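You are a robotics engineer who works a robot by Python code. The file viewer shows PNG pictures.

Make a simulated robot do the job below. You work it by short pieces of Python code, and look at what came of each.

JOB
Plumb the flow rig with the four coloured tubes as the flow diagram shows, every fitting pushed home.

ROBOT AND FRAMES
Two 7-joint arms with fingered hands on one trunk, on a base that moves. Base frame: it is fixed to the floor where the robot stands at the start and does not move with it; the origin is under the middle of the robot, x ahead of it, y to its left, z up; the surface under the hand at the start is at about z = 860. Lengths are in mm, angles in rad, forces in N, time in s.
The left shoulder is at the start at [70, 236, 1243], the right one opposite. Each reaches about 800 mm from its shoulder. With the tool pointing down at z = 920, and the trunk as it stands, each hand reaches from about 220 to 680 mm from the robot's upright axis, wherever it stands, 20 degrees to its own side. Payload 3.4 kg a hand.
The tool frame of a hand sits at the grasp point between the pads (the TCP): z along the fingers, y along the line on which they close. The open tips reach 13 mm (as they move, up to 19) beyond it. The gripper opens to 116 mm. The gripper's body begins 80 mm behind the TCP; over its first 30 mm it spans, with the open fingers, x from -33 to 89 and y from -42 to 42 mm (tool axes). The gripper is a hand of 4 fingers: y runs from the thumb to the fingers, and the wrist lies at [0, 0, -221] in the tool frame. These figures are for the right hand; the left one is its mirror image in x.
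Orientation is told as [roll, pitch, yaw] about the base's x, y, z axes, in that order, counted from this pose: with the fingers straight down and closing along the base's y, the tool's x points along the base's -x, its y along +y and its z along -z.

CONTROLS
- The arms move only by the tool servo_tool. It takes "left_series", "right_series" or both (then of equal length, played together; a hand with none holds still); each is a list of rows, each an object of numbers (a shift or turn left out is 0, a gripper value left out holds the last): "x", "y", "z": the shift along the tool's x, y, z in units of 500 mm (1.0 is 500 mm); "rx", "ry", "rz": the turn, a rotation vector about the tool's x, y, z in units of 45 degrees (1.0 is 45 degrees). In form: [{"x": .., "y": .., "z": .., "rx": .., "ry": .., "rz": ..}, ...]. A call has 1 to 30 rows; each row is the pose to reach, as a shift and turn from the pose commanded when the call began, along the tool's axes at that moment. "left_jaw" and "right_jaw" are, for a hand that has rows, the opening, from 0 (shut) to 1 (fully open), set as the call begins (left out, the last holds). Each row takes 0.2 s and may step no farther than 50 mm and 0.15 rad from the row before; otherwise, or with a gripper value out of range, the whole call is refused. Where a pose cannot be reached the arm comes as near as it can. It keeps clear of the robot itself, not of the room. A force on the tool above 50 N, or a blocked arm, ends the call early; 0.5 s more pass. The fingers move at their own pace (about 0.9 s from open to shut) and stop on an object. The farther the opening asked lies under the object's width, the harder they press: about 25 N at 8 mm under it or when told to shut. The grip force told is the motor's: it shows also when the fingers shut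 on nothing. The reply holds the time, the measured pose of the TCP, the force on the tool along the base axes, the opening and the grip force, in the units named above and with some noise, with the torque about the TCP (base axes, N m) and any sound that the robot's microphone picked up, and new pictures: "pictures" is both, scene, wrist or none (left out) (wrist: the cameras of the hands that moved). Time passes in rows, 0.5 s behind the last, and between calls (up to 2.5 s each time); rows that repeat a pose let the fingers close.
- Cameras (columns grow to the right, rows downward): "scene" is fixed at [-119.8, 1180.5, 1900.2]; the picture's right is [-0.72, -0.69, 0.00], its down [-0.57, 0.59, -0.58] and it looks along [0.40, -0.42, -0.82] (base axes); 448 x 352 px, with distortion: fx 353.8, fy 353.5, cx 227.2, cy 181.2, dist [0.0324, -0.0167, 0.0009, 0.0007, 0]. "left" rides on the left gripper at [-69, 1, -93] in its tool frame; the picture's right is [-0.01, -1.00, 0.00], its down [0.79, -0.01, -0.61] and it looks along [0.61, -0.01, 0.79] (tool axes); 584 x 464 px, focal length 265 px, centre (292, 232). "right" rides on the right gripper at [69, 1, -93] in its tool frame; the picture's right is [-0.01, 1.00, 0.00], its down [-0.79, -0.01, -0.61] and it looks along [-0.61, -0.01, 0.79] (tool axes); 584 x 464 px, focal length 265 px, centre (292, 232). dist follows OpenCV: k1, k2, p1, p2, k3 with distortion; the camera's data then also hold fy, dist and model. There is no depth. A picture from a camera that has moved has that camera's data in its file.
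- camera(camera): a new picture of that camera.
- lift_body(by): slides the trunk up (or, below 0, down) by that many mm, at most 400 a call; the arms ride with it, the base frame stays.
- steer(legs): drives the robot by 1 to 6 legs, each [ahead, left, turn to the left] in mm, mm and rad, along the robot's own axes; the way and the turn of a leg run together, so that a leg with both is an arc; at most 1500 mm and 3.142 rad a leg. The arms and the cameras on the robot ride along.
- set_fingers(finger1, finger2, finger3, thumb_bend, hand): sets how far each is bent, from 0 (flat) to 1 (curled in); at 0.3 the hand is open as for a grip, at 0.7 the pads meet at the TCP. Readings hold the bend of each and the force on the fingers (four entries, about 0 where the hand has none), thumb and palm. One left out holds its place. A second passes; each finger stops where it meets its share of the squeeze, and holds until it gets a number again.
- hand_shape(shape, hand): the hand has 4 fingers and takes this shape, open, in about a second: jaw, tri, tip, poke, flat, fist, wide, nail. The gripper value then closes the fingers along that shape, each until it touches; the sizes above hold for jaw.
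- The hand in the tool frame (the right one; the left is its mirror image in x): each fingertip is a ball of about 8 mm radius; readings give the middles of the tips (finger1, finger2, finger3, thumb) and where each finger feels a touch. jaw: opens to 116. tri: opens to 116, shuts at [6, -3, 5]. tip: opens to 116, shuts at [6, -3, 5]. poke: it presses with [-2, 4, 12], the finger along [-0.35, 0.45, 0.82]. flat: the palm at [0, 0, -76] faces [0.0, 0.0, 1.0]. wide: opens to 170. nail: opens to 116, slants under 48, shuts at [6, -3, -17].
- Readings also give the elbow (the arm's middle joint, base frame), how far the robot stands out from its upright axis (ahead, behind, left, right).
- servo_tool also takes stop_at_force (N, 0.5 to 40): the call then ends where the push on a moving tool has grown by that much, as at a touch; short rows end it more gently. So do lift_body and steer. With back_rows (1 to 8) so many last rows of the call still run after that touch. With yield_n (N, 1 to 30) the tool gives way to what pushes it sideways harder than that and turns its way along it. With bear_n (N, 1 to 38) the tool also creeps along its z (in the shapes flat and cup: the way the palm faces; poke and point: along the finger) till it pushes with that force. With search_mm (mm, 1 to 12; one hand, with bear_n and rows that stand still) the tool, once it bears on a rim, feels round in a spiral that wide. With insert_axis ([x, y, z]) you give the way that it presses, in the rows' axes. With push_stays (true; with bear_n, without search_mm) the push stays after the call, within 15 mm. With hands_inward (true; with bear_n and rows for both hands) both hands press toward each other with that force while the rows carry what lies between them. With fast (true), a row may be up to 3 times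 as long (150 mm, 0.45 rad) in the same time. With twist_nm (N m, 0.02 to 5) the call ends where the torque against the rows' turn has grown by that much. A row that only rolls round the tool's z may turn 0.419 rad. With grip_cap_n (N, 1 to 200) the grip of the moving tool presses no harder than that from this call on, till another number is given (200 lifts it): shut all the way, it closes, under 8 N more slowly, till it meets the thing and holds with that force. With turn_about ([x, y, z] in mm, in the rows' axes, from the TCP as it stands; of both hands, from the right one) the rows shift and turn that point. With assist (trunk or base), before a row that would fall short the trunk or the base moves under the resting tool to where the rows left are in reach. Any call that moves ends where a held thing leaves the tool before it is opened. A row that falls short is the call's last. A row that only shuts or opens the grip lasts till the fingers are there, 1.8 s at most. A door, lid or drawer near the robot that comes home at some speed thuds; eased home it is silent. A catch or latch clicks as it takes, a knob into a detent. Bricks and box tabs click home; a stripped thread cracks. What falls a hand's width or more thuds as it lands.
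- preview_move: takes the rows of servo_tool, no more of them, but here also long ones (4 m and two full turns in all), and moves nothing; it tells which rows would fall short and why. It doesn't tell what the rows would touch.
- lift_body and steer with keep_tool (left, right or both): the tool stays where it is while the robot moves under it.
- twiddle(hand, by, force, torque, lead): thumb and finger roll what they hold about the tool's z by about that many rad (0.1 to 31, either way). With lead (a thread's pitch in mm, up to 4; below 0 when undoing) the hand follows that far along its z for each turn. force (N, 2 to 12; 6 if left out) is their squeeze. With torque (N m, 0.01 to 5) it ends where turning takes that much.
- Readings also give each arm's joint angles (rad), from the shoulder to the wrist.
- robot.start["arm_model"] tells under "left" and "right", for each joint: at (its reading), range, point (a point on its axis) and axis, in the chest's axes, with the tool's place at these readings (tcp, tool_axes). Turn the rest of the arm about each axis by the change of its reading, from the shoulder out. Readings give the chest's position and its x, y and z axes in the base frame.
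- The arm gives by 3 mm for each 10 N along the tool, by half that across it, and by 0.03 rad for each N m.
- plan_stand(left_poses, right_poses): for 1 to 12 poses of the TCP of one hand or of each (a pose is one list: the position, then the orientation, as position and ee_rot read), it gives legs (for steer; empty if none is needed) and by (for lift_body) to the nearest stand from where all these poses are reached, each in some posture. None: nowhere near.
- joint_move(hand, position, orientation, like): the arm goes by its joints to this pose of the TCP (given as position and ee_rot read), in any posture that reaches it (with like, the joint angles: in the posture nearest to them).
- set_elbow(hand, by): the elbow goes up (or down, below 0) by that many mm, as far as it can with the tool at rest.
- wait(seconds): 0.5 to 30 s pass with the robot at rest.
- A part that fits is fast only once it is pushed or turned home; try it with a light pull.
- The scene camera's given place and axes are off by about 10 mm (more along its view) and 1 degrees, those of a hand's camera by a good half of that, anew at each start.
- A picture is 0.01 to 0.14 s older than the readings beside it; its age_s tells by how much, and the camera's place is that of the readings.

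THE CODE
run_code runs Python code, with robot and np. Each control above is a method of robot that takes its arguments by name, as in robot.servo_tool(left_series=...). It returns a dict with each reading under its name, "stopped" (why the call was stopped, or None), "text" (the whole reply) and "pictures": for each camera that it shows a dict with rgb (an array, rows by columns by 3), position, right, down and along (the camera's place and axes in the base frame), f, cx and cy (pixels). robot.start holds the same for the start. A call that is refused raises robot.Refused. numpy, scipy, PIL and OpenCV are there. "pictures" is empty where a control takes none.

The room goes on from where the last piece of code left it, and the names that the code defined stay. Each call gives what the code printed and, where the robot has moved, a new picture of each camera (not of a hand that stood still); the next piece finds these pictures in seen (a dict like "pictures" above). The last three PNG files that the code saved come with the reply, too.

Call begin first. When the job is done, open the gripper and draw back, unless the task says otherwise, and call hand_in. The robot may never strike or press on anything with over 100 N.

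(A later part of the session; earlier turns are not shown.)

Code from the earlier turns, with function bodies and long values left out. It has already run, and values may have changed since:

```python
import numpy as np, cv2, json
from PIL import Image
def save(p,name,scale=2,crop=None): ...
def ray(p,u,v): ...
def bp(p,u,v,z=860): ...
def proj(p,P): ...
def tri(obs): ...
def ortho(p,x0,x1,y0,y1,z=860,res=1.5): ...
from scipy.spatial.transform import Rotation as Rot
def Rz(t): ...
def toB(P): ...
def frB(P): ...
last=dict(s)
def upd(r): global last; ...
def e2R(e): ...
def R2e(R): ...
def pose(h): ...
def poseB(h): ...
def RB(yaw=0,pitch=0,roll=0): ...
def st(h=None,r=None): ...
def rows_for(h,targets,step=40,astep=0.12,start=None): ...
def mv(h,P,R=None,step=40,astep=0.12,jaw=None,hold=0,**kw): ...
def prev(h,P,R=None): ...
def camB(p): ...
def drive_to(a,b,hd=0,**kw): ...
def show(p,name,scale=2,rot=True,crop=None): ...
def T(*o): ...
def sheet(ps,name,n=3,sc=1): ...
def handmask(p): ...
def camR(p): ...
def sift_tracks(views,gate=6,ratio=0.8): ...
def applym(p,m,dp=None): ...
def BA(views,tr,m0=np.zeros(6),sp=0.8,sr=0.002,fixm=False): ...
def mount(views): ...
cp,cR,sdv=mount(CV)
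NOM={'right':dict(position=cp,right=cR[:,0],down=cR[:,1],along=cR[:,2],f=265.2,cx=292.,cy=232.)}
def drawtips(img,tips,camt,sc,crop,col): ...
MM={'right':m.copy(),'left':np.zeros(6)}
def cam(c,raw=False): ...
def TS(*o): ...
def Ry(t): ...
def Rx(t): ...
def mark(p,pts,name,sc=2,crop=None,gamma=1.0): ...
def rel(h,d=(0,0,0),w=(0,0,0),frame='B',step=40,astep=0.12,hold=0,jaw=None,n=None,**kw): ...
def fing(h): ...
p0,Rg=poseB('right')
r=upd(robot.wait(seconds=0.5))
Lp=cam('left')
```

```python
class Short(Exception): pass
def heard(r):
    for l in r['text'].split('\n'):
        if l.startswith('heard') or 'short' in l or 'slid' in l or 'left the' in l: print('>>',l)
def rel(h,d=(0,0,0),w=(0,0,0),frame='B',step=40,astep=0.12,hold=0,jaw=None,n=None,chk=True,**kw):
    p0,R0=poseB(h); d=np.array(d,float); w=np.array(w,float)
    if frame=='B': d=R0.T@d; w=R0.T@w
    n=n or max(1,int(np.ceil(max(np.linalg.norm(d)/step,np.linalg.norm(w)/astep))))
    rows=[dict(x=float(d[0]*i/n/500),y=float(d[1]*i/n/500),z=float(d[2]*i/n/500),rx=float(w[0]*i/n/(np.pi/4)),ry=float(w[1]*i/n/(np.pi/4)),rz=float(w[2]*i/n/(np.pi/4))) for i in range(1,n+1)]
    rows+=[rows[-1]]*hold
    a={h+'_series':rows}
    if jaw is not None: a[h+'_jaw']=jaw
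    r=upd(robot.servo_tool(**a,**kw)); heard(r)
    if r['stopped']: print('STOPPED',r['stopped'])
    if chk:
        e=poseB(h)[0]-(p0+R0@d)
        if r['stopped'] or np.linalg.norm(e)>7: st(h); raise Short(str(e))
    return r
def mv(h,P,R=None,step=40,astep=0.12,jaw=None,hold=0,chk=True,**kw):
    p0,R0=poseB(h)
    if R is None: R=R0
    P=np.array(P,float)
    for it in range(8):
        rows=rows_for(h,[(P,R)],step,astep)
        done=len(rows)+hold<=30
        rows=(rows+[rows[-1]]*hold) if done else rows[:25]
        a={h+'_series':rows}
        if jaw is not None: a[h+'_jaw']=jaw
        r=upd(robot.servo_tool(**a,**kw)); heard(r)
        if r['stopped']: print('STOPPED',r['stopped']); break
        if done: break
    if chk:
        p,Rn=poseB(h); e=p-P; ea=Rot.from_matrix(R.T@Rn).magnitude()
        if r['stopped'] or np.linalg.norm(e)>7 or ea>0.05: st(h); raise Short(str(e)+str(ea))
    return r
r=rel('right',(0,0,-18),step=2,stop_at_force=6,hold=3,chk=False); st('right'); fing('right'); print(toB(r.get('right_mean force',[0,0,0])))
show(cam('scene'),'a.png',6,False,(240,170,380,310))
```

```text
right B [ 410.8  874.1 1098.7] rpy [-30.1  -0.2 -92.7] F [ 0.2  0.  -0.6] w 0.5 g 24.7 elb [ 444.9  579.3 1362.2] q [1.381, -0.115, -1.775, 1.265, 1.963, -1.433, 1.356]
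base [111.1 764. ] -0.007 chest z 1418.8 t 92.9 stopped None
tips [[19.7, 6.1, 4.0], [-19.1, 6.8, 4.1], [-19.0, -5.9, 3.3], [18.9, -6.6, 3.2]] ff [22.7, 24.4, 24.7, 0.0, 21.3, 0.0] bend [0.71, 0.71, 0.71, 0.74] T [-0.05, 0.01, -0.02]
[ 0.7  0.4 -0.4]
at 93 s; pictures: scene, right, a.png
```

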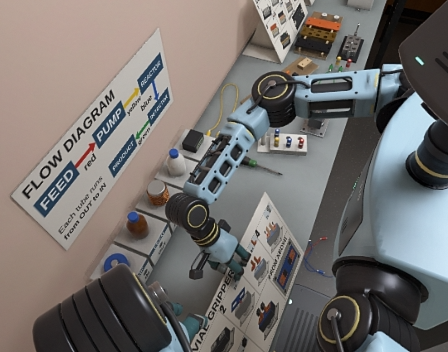

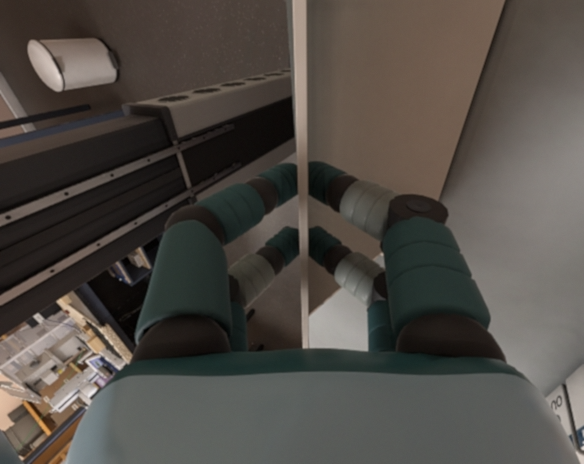

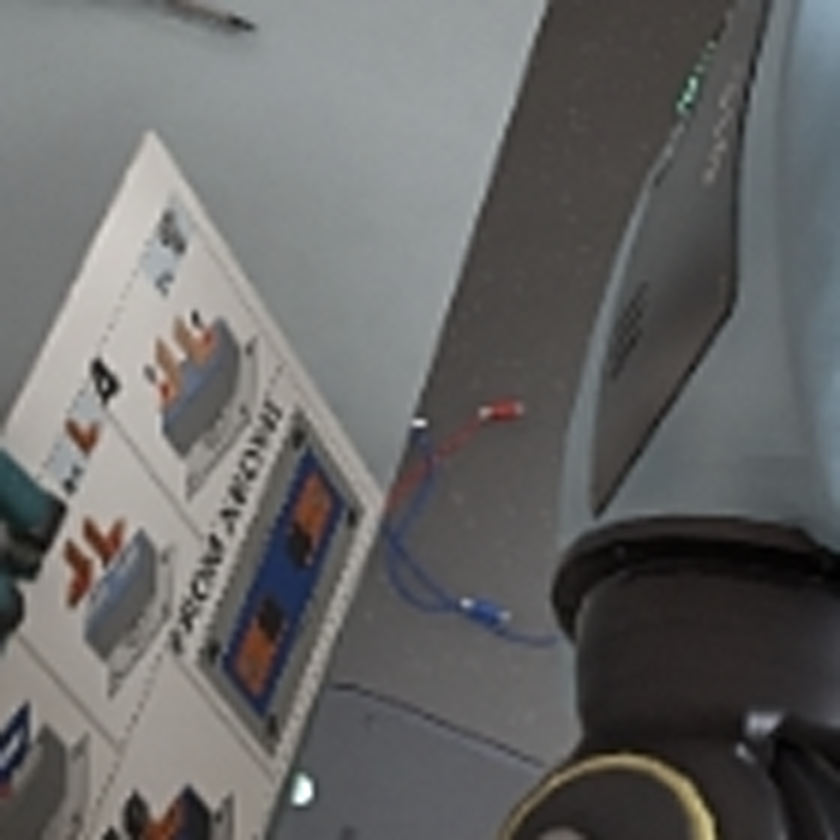

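```python
CARDGRIP1=poseB('right')
rel('right',jaw=0.4,hold=3); st('right')
rel('right',(0,0,-70),frame='T',step=15); st('right')
Sc=cam('scene')
for n,(u,v) in dict(red=(500,410),blue=(485,612),b2=(420,425),loop=(545,640)).items(): print(n,bp(Sc,240+u/6,170+v/6,5))
mv('right',[430,700,1230]); mv('right',[450,560,1250],RB(yaw=0)); st('right')
```

```text
right B [ 409.7  875.3 1096.9] rpy [-30.   -0.1 -92.6] F [ 0.3  0.4 -0.9] w 45.2 g 0.0 elb [ 442.   579.5 1360.5] q [1.379, -0.115, -1.775, 1.265, 1.963, -1.429, 1.356]
base [111.1 764. ] -0.007 chest z 1418.8 t 94.7 stopped None
right B [ 445.3  873.  1158.4] rpy [-30.    0.  -92.6] F [-0.4  0.4  0.4] w 45.2 g 0.0 elb [ 448.3  582.9 1393.7] q [1.508, -0.119, -1.7, 1.196, 2.065, -1.555, 1.318]
base [111.1 764. ] -0.007 chest z 1414.0 t 96.2 stopped None
red [156.1  67.3   5. ]
blue [118.8 273.7   5. ]
b2 [223.5 113.7   5. ]
loop [ 62.1 278.1   5. ]
right B [ 452.7  557.4 1250.5] rpy [-0.2 -0.2  0.1] F [ 0.3  0.3 -1.4] w 45.3 g 0.1 elb [ 317.5  284.9 1429.7] q [1.716, 1.138, -1.484, 2.344, 1.763, -1.684, -0.361]
base [111.1 764. ] -0.007 chest z 1408.5 t 102.9 stopped None
at 103 s; pictures: scene, right
```

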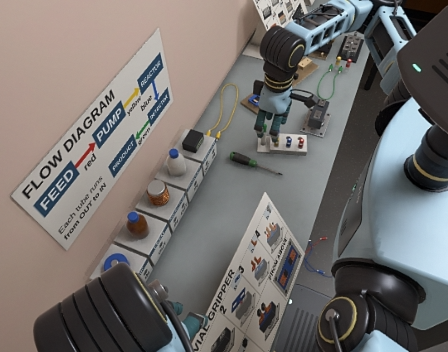

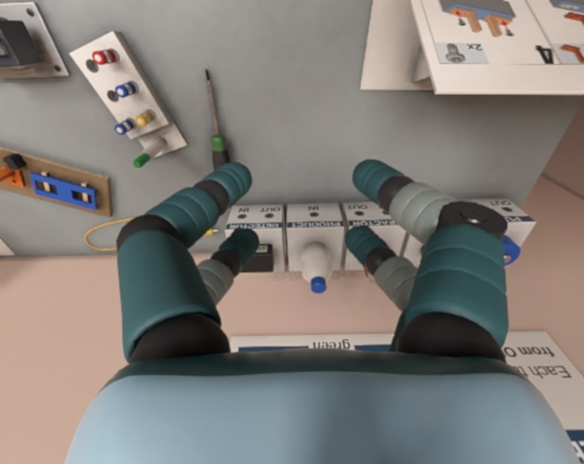

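```python
r=drive_to(-300,764); heard(r); st()
r=drive_to(-300,450); heard(r); st()
p=cam('right'); show(p,'a.png',2,False)
```

```text
left B [   3.3 1132.6 1428.9] rpy [ 0.   0.3 -0.4] F [-0.4 -0.4 -0.5] w 115.9 g 0.0 elb [-254.9 1242.7 1525.6] q [0.569, 2.016, 0.07, 2.046, -0.885, 1.937, -1.08]
right B [  55.8  560.3 1248.5] rpy [-0.2 -0.1  0.2] F [0.2 0.2 1.2] w 45.3 g 0.0 elb [ -82.   287.8 1429.8] q [1.716, 1.138, -1.484, 2.344, 1.763, -1.684, -0.361]
base [-290.6  760.1] -0.006 chest z 1408.5 t 106.3 stopped None
left B [  -9.9  832.  1428.2] rpy [-0.1  0.1 -0.1] F [ 0.7 -0.6  0.5] w 115.9 g 0.0 elb [-265.3  936.6 1525.2] q [0.569, 2.016, 0.068, 2.046, -0.885, 1.939, -1.08]
right B [  45.8  261.1 1250. ] rpy [-0.4 -0.2  0.5] F [-0.5  0.9  0.3] w 45.3 g 0.1 elb [ -88.5  -14.8 1433.6] q [1.716, 1.138, -1.484, 2.344, 1.763, -1.682, -0.361]
base [-293.1  456. ] -0.005 chest z 1408.4 t 108.7 stopped None
at 109 s; pictures: scene, right, left, a.png
```

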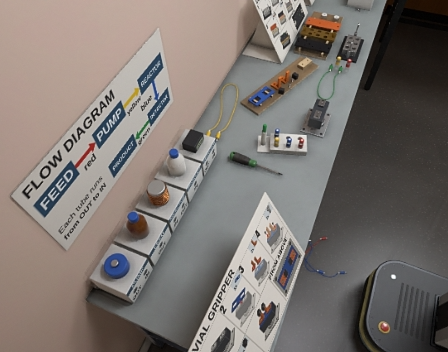

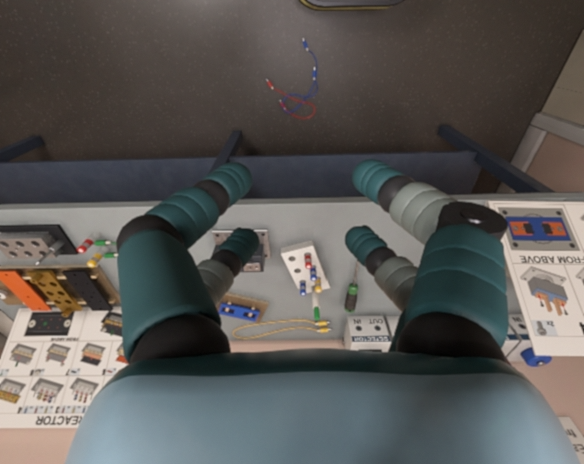

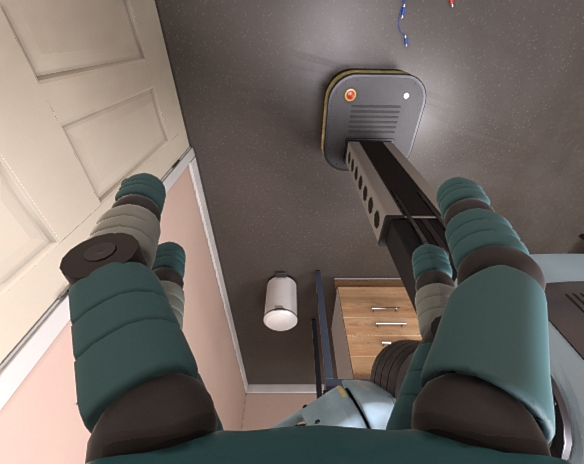

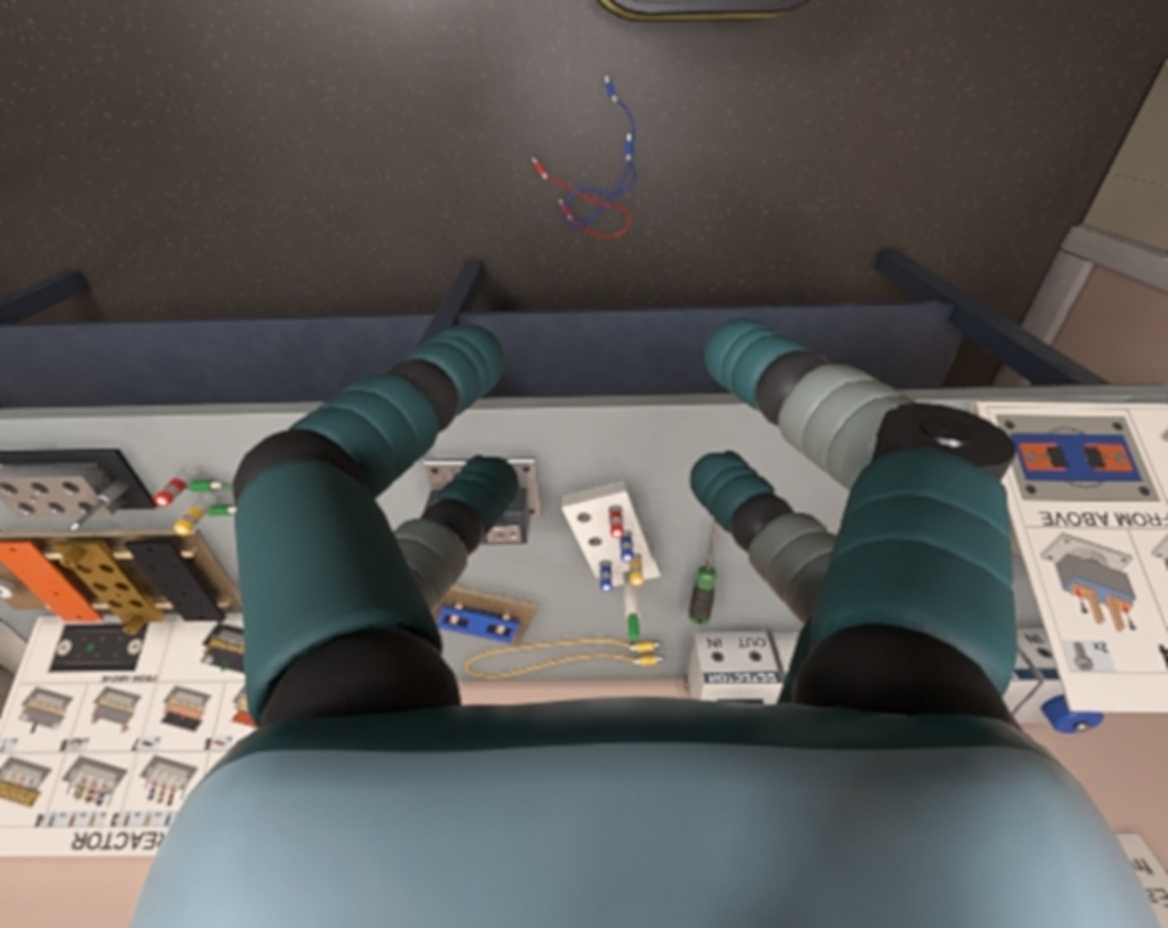

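```python
for n,(u,v) in dict(b1=(610,88),b2=(629,146),r1=(539,168),r2=(566,210),loop=(620,236),leg=(474,265),leg2=(885,255)).items(): print(n,bp(p,u/2,v/2,7))
rel('right',jaw=1.0,hold=2)
for by in (-400,-370):
    r=upd(robot.lift_body(by=by)); heard(r); print(r['stopped'])
st()
print(prev('right',[150,240,200],RB(yaw=0)))
```

```text
b1 [ 22.9 305.3   7. ]
b2 [127.4 348.8   7. ]
r1 [167.7 148.5   7. ]
r2 [255.3 206.3   7. ]
loop [314.5 334.5   7. ]
leg [378.8 -27.1   7. ]
leg2 [366.3 986.9   7. ]
None
None
left B [-10.1 828.8 659.6] rpy [ 0.1  0.1 -0.1] F [0.5 0.5 0.8] w 115.9 g 0.2 elb [-267.9  938.1  756.6] q [0.564, 2.018, 0.075, 2.044, -0.881, 1.939, -1.08]
right B [ 44.9 256.3 480. ] rpy [-0.2 -0.3  0.6] F [0.9 0.5 0.1] w 115.8 g 0.1 elb [-86.5 -16.7 663.7] q [1.726, 1.138, -1.491, 2.342, 1.766, -1.682, -0.363]
base [-293.1  455.9] -0.005 chest z 637.6 t 120.7 stopped None
every row is in reach
right fingertips at the last pose, as now bent (base frame): [[13.0, 335.0, 195.0], [48.0, 349.0, 195.0], [96.0, 225.0, 195.0], [61.0, 212.0, 195.0]]
at 121 s; pictures: scene, right, left
```

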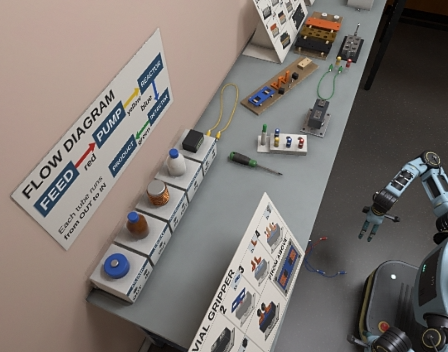

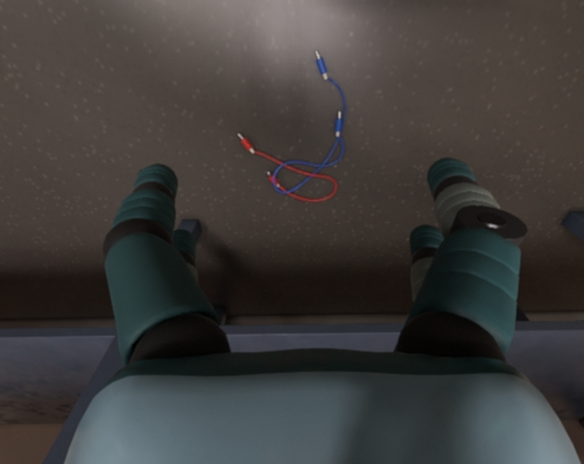

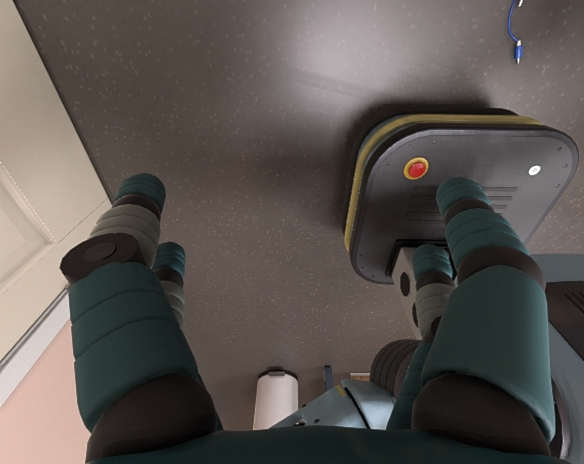

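```python
mv('right',[170,270,150],RB(yaw=0),hold=2); F1=cam('right')
mv('right',[230,260,90],RB(yaw=0),hold=2); F2=cam('right'); st('right')
def gshow(p,name,sc=2,crop=None,gamma=0.7): mark(p,[],name,sc,crop,gamma)
gshow(F1,'a.png',3,(110,0,480,330)); gshow(F2,'b.png',3,(110,0,480,330))
```

```text
right B [231.7 260.6  89.7] rpy [0.2 0.  0. ] F [-0.4  0.7  0.3] w 115.8 g 0.0 elb [ -1.4 172.5 492. ] q [0.991, 0.272, -1.698, 0.66, 1.421, -0.958, -1.101]
base [-293.1  455.9] -0.005 chest z 640.0 t 125.2 stopped None
at 125 s; pictures: scene, right, a.png, b.png
```

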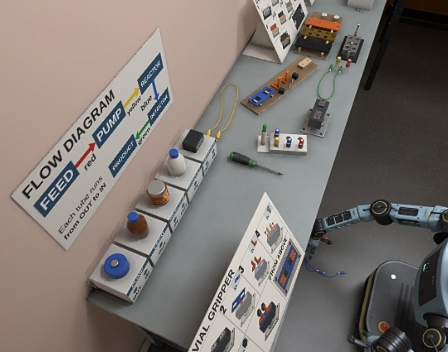

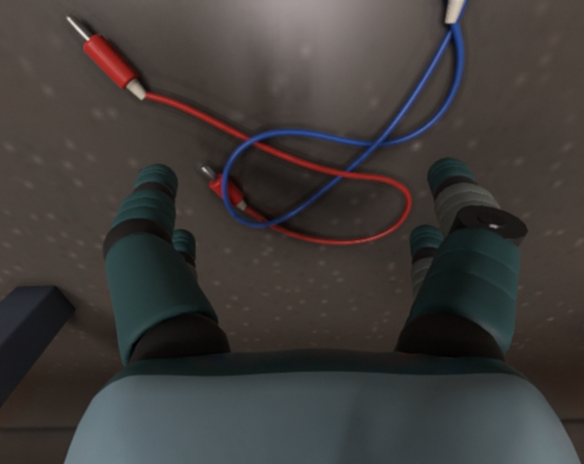

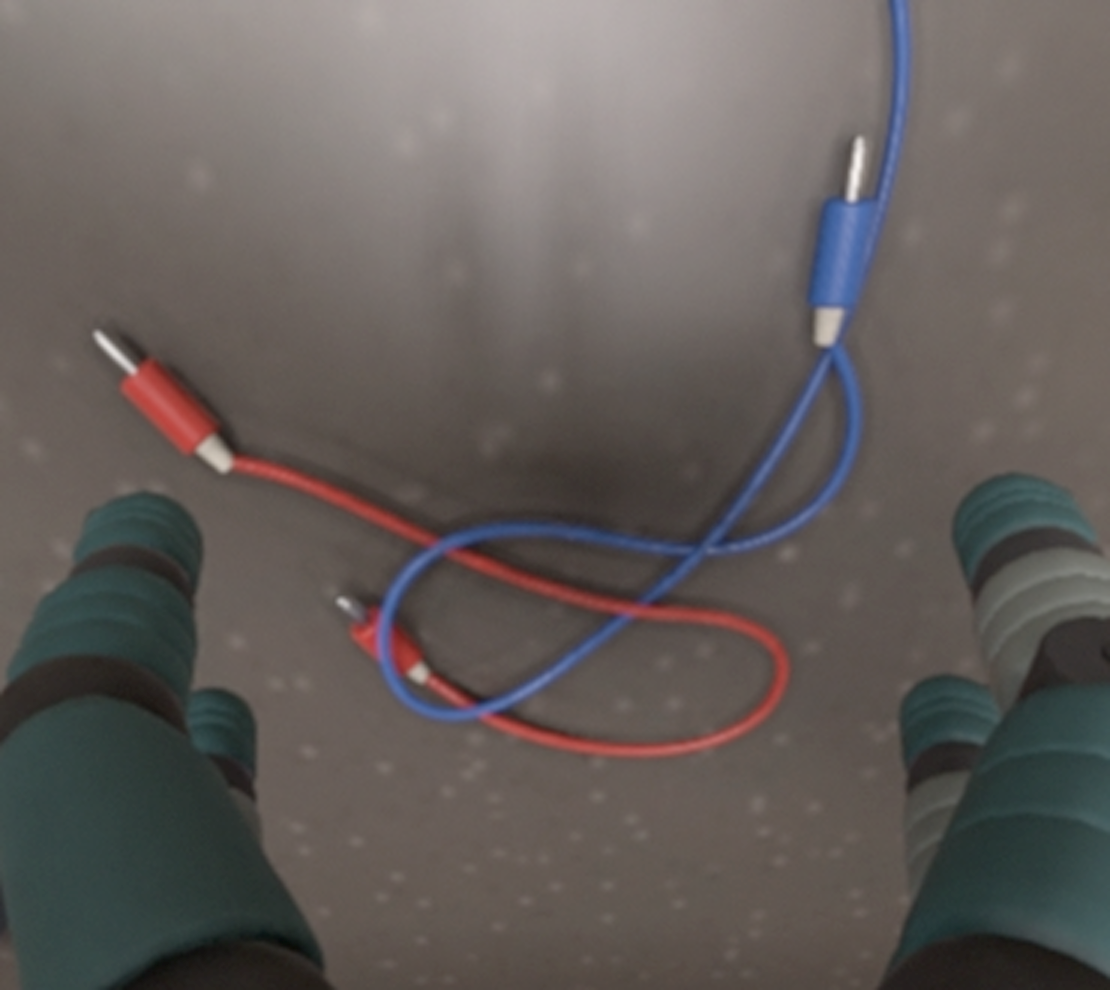

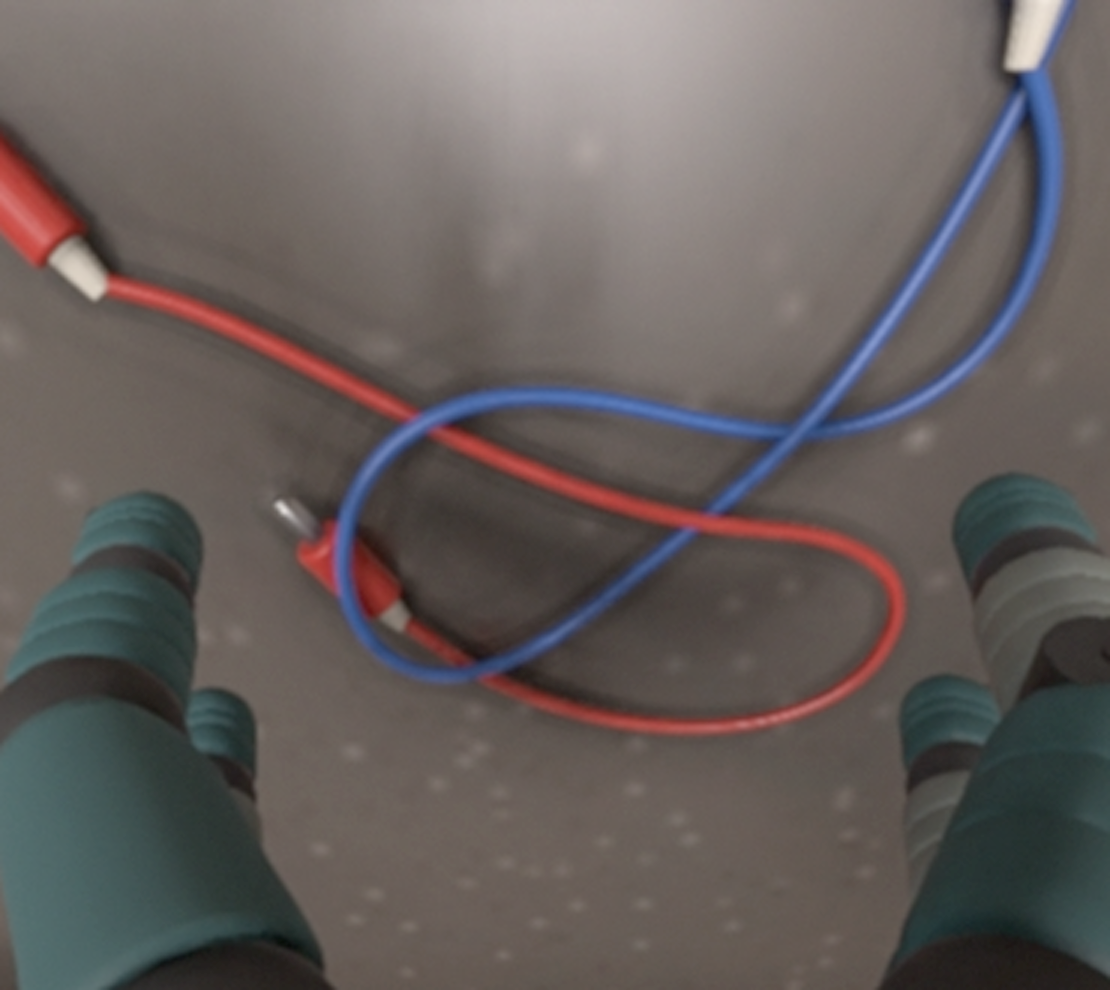

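```python
def px3(u,v,x0=110,y0=0,sc=3): return (x0+u/sc,y0+v/sc)
for n,(u,v) in dict(tip=(96,332),front=(137,372),back=(206,441),collar=(228,467)).items(): print(n,bp(F1,*px3(u,v),7))
for n,(u,v) in dict(tip=(861,136),front=(849,202),back=(833,308),collar=(826,345),sideL=(817,250),sideR=(868,255)).items(): print(n,bp(F1,*px3(u,v),7))
print('floor check',tri([(F1,*px3(228,467)),(F2,*px3(102,293))]),tri([(F1,*px3(421,676)),(F2,*px3(402,622))]),tri([(F1,*px3(826,345)),(F2,*px3(1022,68))]))
FD=dict(L=26.,rb=7.,Ln=14.,rn=2.2,Lc=9.,rc=4.)
def projN(p,P):
    c=(np.asarray(P,float)-p['position'])@camR(p)
    return np.array([p['cx'],p['cy']])+p['f']*c[...,:2]/c[...,2:]
def ring(c,u,r,n=24):
    e1=np.cross(u,[0.1,0.2,1.]);e1/=np.linalg.norm(e1);e2=np.cross(u,e1);t=np.linspace(0,2*np.pi,n,endpoint=False)
    return c+r*(np.cos(t)[:,None]*e1+np.sin(t)[:,None]*e2)
def hulls(p,F,u):
    F=np.array(F,float);u=np.array(u,float)
    parts=[[(0,FD['rb']),(-FD['L'],FD['rb'])],[(0,FD['rn']),(FD['Ln']-1,FD['rn']),(FD['Ln'],FD['rn']*.6)],[(-FD['L'],FD['rc']),(-FD['L']-FD['Lc'],FD['rc']*.7)]]
    out=[]
    for pt in parts:
        uv=projN(p,np.vstack([ring(F+u*s_,u,r_) for s_,r_ in pt])).astype(np.float32)
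        out.append(cv2.convexHull(uv)[:,0])
    return out
def overlay(p,fits,name=None,sc=6,crop=None,pts=(),gamma=0.75,half=60,rings=()):
    if crop is None:
        c=projN(p,np.array(fits[0][0])-np.array(fits[0][1])*8).astype(int)
        x0=int(np.clip(c[0]-half,0,584-2*half));y0=int(np.clip(c[1]-half,0,464-2*half));crop=(x0,y0,x0+2*half,y0+2*half)
    img=mark(p,pts,None,sc,crop,gamma); img=np.ascontiguousarray(img)
    hs=[h for F,u in fits for h in hulls(p,F,u)]+[projN(p,ring(np.array(c,float),np.array(u,float),r,40)) for c,u,r in rings]
    for h in hs:
        q=((h-np.array(crop[:2]))*sc-.5)*16
        cv2.polylines(img,[q.astype(np.int32)],True,(0,255,255),1,cv2.LINE_AA,4)
    if name: Image.fromarray(img).save(name)
    return img
def colscore(rgb,col):
    x=rgb.astype(np.float32);R,G,B=x[...,0],x[...,1],x[...,2];S=R+G+B+30
    return {'red':(R-np.maximum(G,B))/S,'blue':(B-np.maximum(R,G*0.9))/S,'green':(G-np.maximum(R,B))/S,'yellow':(np.minimum(R,G*1.2)-B)/S}[col]
from scipy.ndimage import map_coordinates
from scipy.optimize import minimize
def edgescore(p,sc,F,u,valid=None,d=1.2):
    h=hulls(p,F,u)[0].astype(float); c=h.mean(0); pts=[];nr=[];w=[]
    for a,b in zip(h,np.roll(h,-1,0)):
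        L=np.linalg.norm(b-a)
        if L<1e-6: continue
        k=max(1,int(L)); t=(np.arange(k)+.5)/k; n=np.array([(b-a)[1],-(b-a)[0]])/L
        if n@(a-c)<0: n=-n
        pts.append(a+(b-a)*t[:,None]);nr.append(np.tile(n,(k,1)));w.append(np.full(k,L/k))
    pts=np.vstack(pts)-.5;nr=np.vstack(nr);w=np.concatenate(w)
    g=lambda q,im=sc: map_coordinates(im,[q[:,1],q[:,0]],order=1,mode='nearest')
    return (w*(g(pts-d*nr)-g(pts+d*nr))).sum()/w.sum()
def uvec(yaw,pitch=0): return np.array([np.cos(yaw)*np.cos(pitch),np.sin(yaw)*np.cos(pitch),np.sin(pitch)])
def fit_lying(p,col,F0,yaw0,z):
    sc=colscore(p['rgb'],col); sc=np.clip(sc,0,np.percentile(sc[sc>0.12],40) if (sc>0.12).sum()>30 else 1)
    x=np.array([F0[0],F0[1],yaw0*20.])
    for sg,d in ((3,4),(1.2,2),(0.6,1.2)):
        s2=cv2.GaussianBlur(sc,(0,0),sg)
        f=lambda x:-edgescore(p,s2,[x[0],x[1],z],uvec(x[2]/20),d=d)
        x=minimize(f,x,method='Nelder-Mead',options=dict(initial_simplex=np.vstack([x,x+np.eye(3)*1.5]),xatol=.02,fatol=1e-5)).x
    return np.array([x[0],x[1],z]),x[2]/20
F0=bp(F1,*px3(137,372),7);d=bp(F1,*px3(96,332),7)-bp(F1,*px3(228,467),7)
Fr,yr=fit_lying(F1,'red',F0,np.arctan2(d[1],d[0]),7); print(Fr,np.degrees(yr))
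overlay(F1,[(Fr,uvec(yr))],'a.png',8,half=45);
```

```text
tip [149.9 134.7   7. ]
front [161.2 142.9   7. ]
back [182.5 157.7   7. ]
collar [191.  162.5   7. ]
tip [107.8 347.3   7. ]
front [122.2 347.2   7. ]
back [148.1 348.    7. ]
collar [158.  347.9   7. ]
sideL [133.3 340.8   7. ]
sideR [134.8 355.1   7. ]
floor check (array([191.2, 162.3,   6.4]), [0.1, 0.1]) (array([275.4, 215.3,   6.4]), [0.4, 0.4]) (array([157.8, 347.6,   6.6]), [0.6, 0.6])
[161.1 142.3   7. ] -145.2266238401712
at 125 s; pictures: a.png
```

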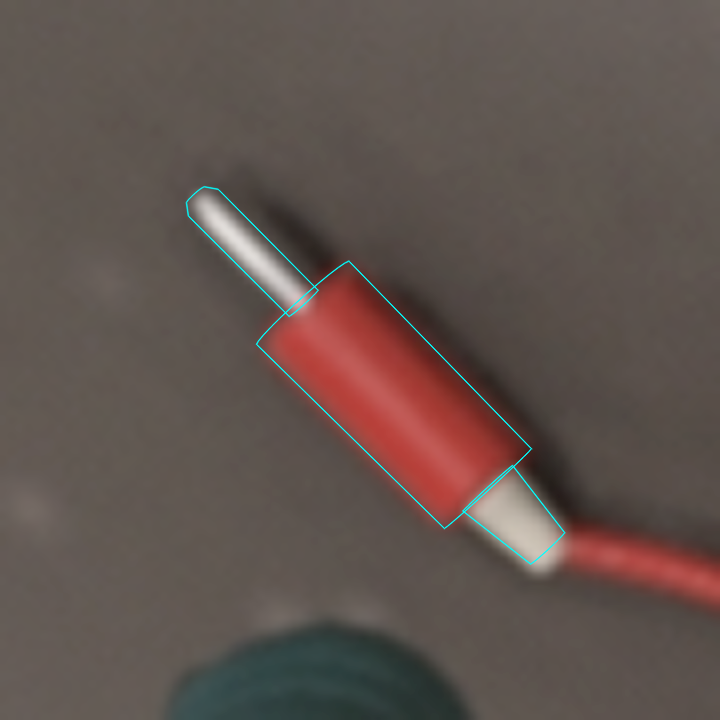

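```python
FD.update(rb=6.5,rn=2.0,Lc=10.)
U_,_,Vt_=np.linalg.svd(cR); cR=U_@Vt_
NOM['right']=dict(position=np.array([69.,0.8,-93.2]),right=cR[:,0],down=cR[:,1],along=cR[:,2],f=265.2,cx=292.,cy=232.)
CT={'right':applym(NOM['right'],MM['right'])}
def withtool(p,h,t,R):
    q=dict(p); c=CT[h]
    q['position']=t+R@c['position']
    for k in ('right','down','along'): q[k]=R@c[k]
    q['tool']=(t,R); return q
def look(h='right',n=2):
    ts=[poseB(h)[0]];Rs=[poseB(h)[1]];acc=[]
    for i in range(n):
        p=camB(robot.camera(camera=h)['pictures'][h]); acc.append(p['rgb'].astype(np.float32))
        U,_,Vt=np.linalg.svd(camR(p)); R=U@Vt@camR(NOM[h]).T
        Rs.append(R); ts.append(p['position']-R@NOM[h]['position'])
    p['rgb']=np.clip(np.mean(acc,0)+.5,0,255).astype(np.uint8); p['hand']=h; p['tips']=np.array(last[h+'_fingertips'])
    p['spread']=np.std(ts,0)
    return withtool(p,h,np.mean(ts,0),Rot.from_matrix(np.array(Rs)).mean().as_matrix())
def goto_rel(h,p,P,R=None,**kw):
    t,R0=p['tool']
    w=np.zeros(3) if R is None else Rot.from_matrix(R0.T@R).as_rotvec()
    return rel(h,R0.T@(np.array(P,float)-t),w,frame='T',**kw)
GS=17.
def pickpose(F,yaw,zs,dz=0): 
    P=np.array(F,float)-uvec(yaw)*(19+GS); P[2]=zs+13+dz; return P,RB(yaw=yaw)
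P,R=pickpose(Fr,yr,0,70); print(P,prev('right',P,R))
r=upd(robot.lift_body(by=0)) if False else None
mv('right',[200,190,140],RB(yaw=-1.0),jaw=0.3); st('right')
print(prev('right',P,R))
```

```text
[190.7 162.8  83. ] every row is in reach
right fingertips at the last pose, as now bent (base frame): [[185.0, 199.0, 79.0], [164.0, 167.0, 79.0], [54.0, 242.0, 79.0], [75.0, 273.0, 79.0]]
right B [201.  190.  140.5] rpy [ -0.1  -0.2 -57.1] F [-0.9  0.2 -0.7] w 34.4 g 0.1 elb [-28.   66.6 528. ] q [1.07, 0.689, -1.695, 1.203, 1.332, -1.026, 0.031]
base [-293.1  455.9] -0.005 chest z 641.3 t 127.5 stopped None
every row is in reach
right fingertips at the last pose, as now bent (base frame): [[150.0, 222.0, 79.0], [128.0, 191.0, 79.0], [87.0, 219.0, 80.0], [109.0, 250.0, 79.0]]
at 128 s; pictures: scene, right
```

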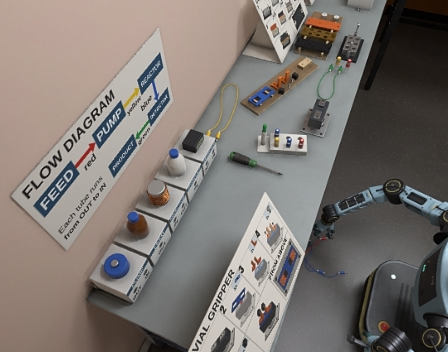

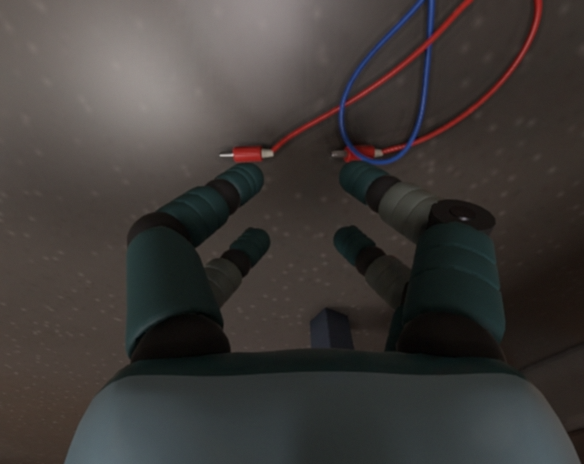

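```python
r=upd(robot.lift_body(by=-50)); heard(r)
mv('right',P,R,jaw=0.26,hold=1)
P,R=pickpose(Fr,yr,0,25); mv('right',P,R,step=15,hold=2); st('right')
p=look(); print(p['spread'])
Fr,yr=fit_lying(p,'red',Fr,yr,6.5); print(Fr,np.degrees(yr),p['tool'][1].T@(Fr-p['tool'][0]))
overlay(p,[(Fr,uvec(yr))],'a.png',6,half=70);
```

```text
right B [190.6 163.2  37.8] rpy [   0.1    0.3 -145.1] F [0. 0. 1.] w 29.6 g 0.1 elb [-38.7  79.7 441.4] q [0.927, 0.635, -1.62, 1.005, 1.323, -0.93, 1.426]
base [-293.1  455.9] -0.005 chest z 588.5 t 133.0 stopped None
[0.6 0.  0.8]
[162.  142.    6.5] -145.63792610243752 [-36.4   0.4  32.3]
at 133 s; pictures: scene, right, left, a.png
```

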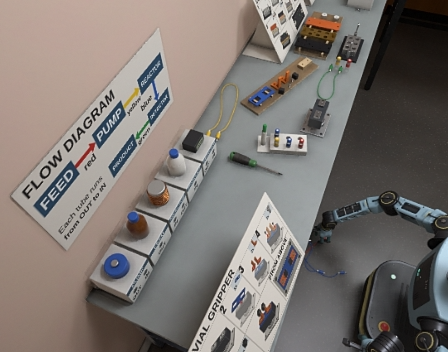

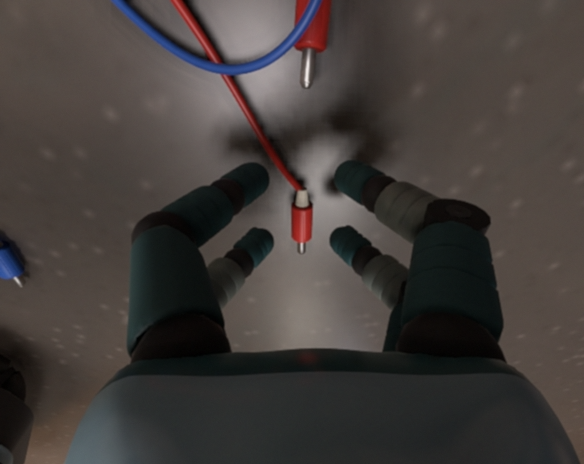

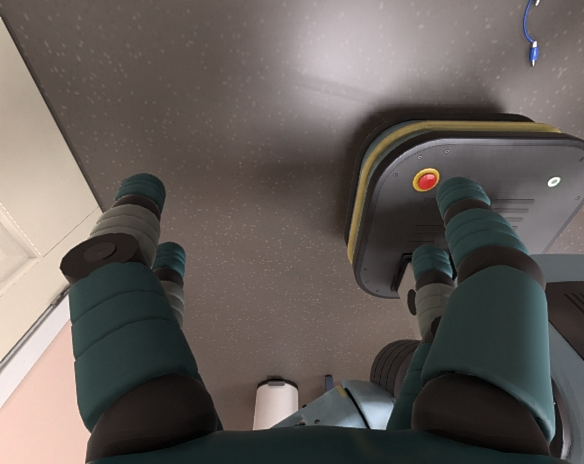

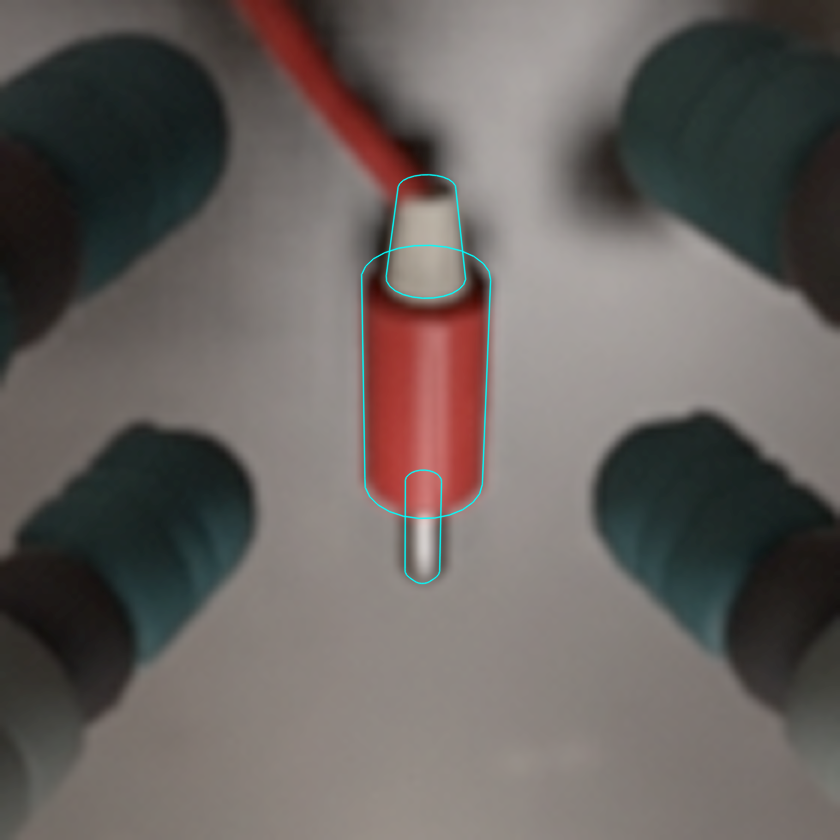

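```python
def descend(h,p,F,yaw,zs):
    P,R=pickpose(F,yaw,zs,6)
    goto_rel(h,p,P,R,step=8,hold=1)
    r=rel(h,(0,0,9),frame='T',step=1,stop_at_force=2.0,chk=False)
    st(h); fing(h); return r
descend('right',p,Fr,yr,0)
p=look(); overlay(p,[(Fr,uvec(yr))],'a.png',6,half=70);
```

```text
STOPPED stopped in row 7 (right hand): the force on the tool changed by as much as was asked; the commanded pose now lies on the row's line, as far along as the tool got
right B [191.5 162.9  14. ] rpy [   0.1    0.2 -145.5] F [-0.7 -0.4  1.5] w 30.2 g 0.1 elb [-34.  102.4 430.8] q [0.881, 0.553, -1.599, 0.852, 1.347, -0.892, 1.356]
base [-293.1  455.9] -0.005 chest z 588.5 t 136.1 stopped stopped in row 7 (right hand): the force on the tool changed by as much as was asked; the commanded pose now lies on the row's line, as far along as the tool got
tips [[19.3, 23.0, 5.0], [-18.0, 23.2, 4.0], [-18.1, -22.6, 4.5], [18.9, -23.5, 5.0]] ff [0.4, 0.3, 0.0, 0.1, 0.6, 0.1] bend [0.6, 0.6, 0.6, 0.6] T [0.01, 0.01, 0.01]
at 136 s; pictures: scene, right, a.png
```

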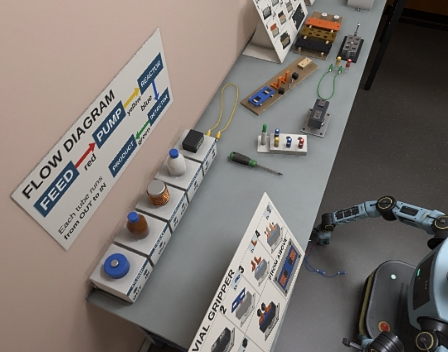

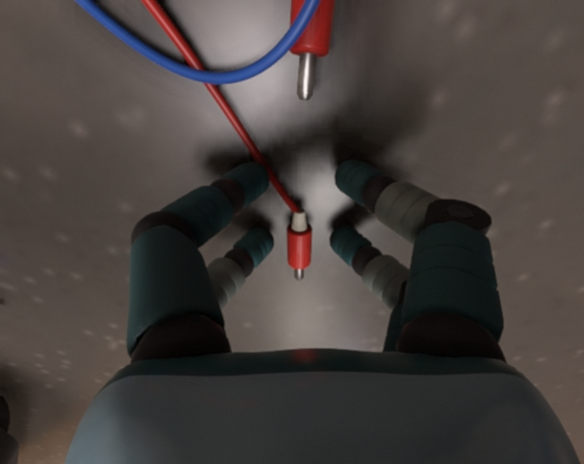

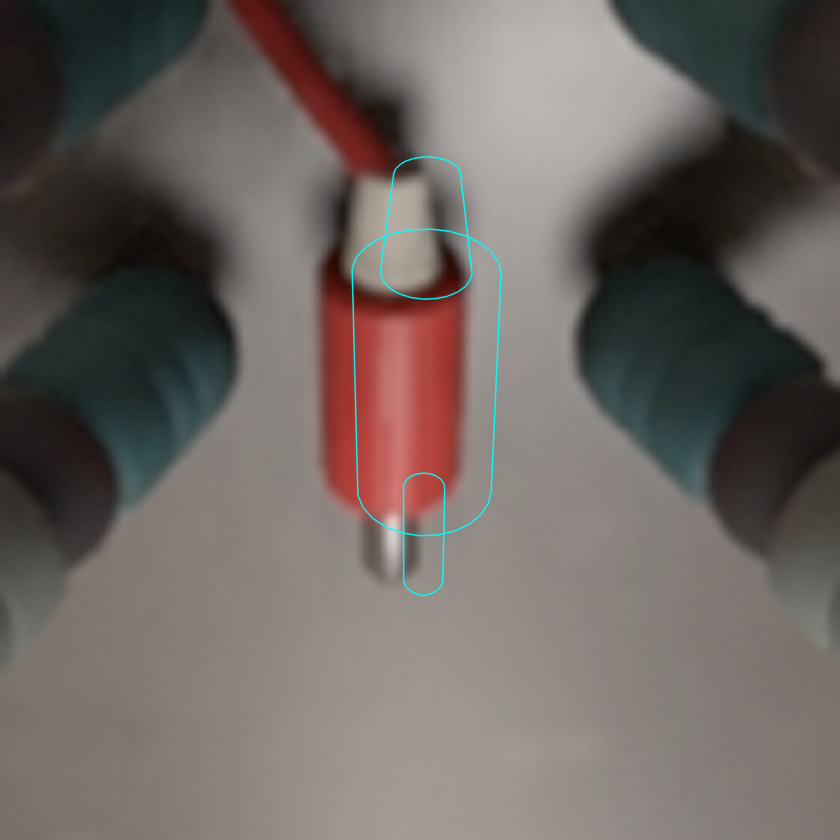

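```python
FD.update(rn=2.4)
r=rel('right',jaw=0.0,hold=4); st('right'); fing('right'); print(r.get('right_touch'))
p1=look()
r=rel('right',(0,0,25),step=6,hold=2); st('right'); fing('right'); print(r.get('right_touch'))
p2=look()
def inhand(p,h='right'):
    q=dict(CT[h]); q['rgb']=p['rgb']; return q
Ft=np.array([-36,0,6.5]);ut=np.array([-1.,0,0])
Image.fromarray(np.hstack([overlay(inhand(q),[(Ft,ut)],None,6,crop=(240,160,370,300)) for q in (p1,p2)])).save('a.png')
```

```text
right B [192.5 164.2  15.5] rpy [  -0.1    0.3 -145.5] F [-2.4  3.   7.1] w 0.1 g 4.4 elb [-35.5 101.3 432.3] q [0.881, 0.557, -1.597, 0.859, 1.349, -0.892, 1.354]
base [-293.1  455.9] -0.005 chest z 588.6 t 137.8 stopped None
tips [[19.0, 6.8, 6.8], [-18.8, 16.0, 5.0], [-18.4, -15.8, 5.4], [18.4, -7.4, 5.9]] ff [0.0, 0.4, 0.2, 0.0, 7.8, 0.1] bend [0.71, 0.64, 0.64, 0.7] T [0.15, -0.04, 0.06]
[None, [-14.4, 10.5, 6.9], None, [18.0, -6.8, 13.4]]
right B [191.8 163.7  38.5] rpy [   0.1    0.1 -145.5] F [-0.1 -0.3 -0.1] w 0.1 g 4.9 elb [-39.8  80.4 443.7] q [0.918, 0.635, -1.599, 1.0, 1.312, -0.941, 1.426]
base [-293.1  455.9] -0.005 chest z 588.5 t 139.9 stopped None
tips [[19.0, 6.8, 6.8], [-18.9, 13.6, 4.0], [-18.9, -12.4, 4.4], [18.0, -5.7, 5.9]] ff [0.0, 3.2, 3.3, 0.0, 0.1, 0.0] bend [0.71, 0.67, 0.68, 0.7] T [0.02, 0.0, -0.03]
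[None, [-17.1, 6.5, 7.5], [-20.1, -6.1, 6.1], None]
at 140 s; pictures: scene, right, a.png
```

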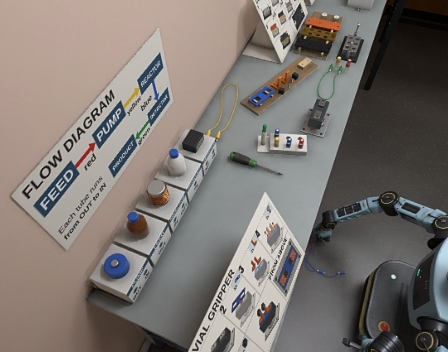

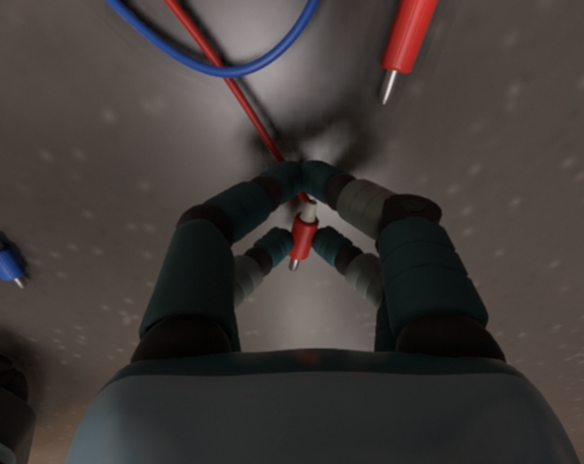

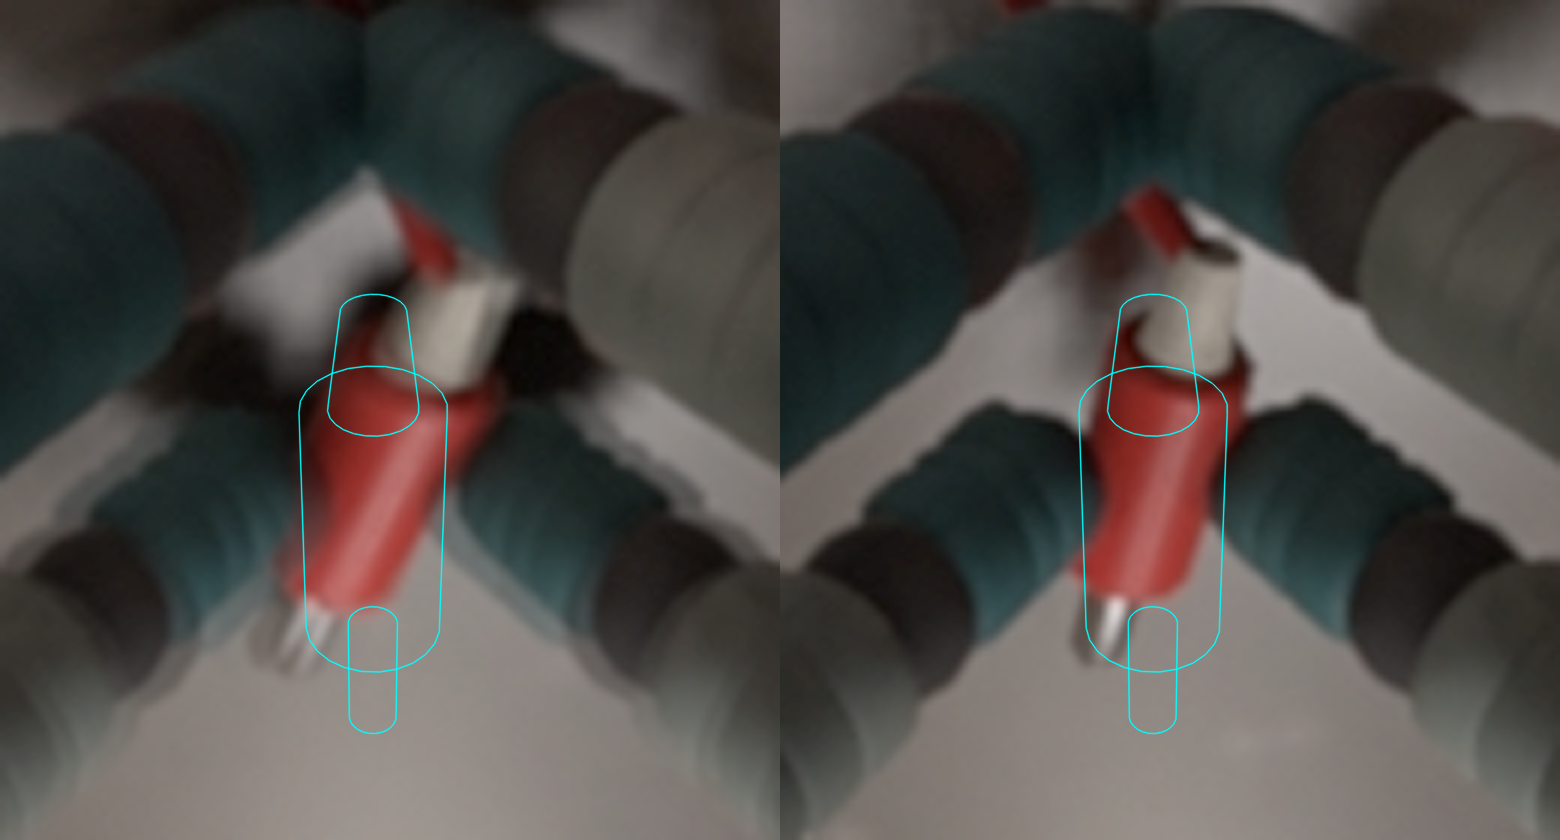

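```python
r=upd(robot.wait(seconds=1.0)); fing('right'); print(last['right_grasp_force'])
rel('right',(0,0,-22),step=6,hold=1); st('right'); fing('right')
rel('right',jaw=0.3,hold=2); 
rel('right',(0,0,8),step=6,hold=1); st('right'); fing('right')
p=look(); Fr,yr=fit_lying(p,'red',Fr,yr,6.5); print(Fr,np.degrees(yr),p['tool'][1].T@(Fr-p['tool'][0]))
overlay(p,[(Fr,uvec(yr))],'a.png',6,half=70);
```

```text
tips [[19.0, 6.8, 6.8], [-18.9, 13.6, 4.0], [-18.9, -12.4, 4.4], [18.0, -5.7, 5.9]] ff [0.0, 3.2, 3.4, 0.0, 0.1, 0.1] bend [0.71, 0.67, 0.68, 0.7] T [0.01, -0.01, 0.05]
4.7
right B [191.7 163.1  18. ] rpy [   0.2    0.2 -145.6] F [0.7 0.3 2.1] w 0.1 g 5.1 elb [-37.4  97.5 431.8] q [0.88, 0.567, -1.585, 0.878, 1.33, -0.904, 1.368]
base [-293.1  455.9] -0.005 chest z 588.6 t 142.4 stopped None
tips [[19.0, 6.8, 6.8], [-18.9, 13.6, 4.0], [-18.9, -12.4, 4.4], [20.1, -5.5, 6.1]] ff [0.0, 3.5, 3.3, 0.0, 0.1, 0.0] bend [0.71, 0.67, 0.68, 0.7] T [0.03, -0.0, -0.02]
right B [191.4 161.7  24.9] rpy [   0.1    0.1 -145.6] F [-0.1  0.3  0.3] w 36.3 g 0.0 elb [-37.   92.9 437.6] q [0.892, 0.592, -1.585, 0.922, 1.318, -0.92, 1.389]
base [-293.1  455.9] -0.005 chest z 588.5 t 144.5 stopped None
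tips [[19.2, 24.9, 4.6], [-18.7, 25.9, 4.0], [-19.3, -25.0, 3.7], [19.0, -25.9, 3.9]] ff [0.0, 0.1, 0.0, 0.0, 0.0, 0.0] bend [0.58, 0.58, 0.58, 0.57] T [0.03, -0.0, 0.0]
[163.3 147.2   6.5] -128.37213794315176 [-31.9  -3.3  18.2]
at 145 s; pictures: scene, right, a.png
```

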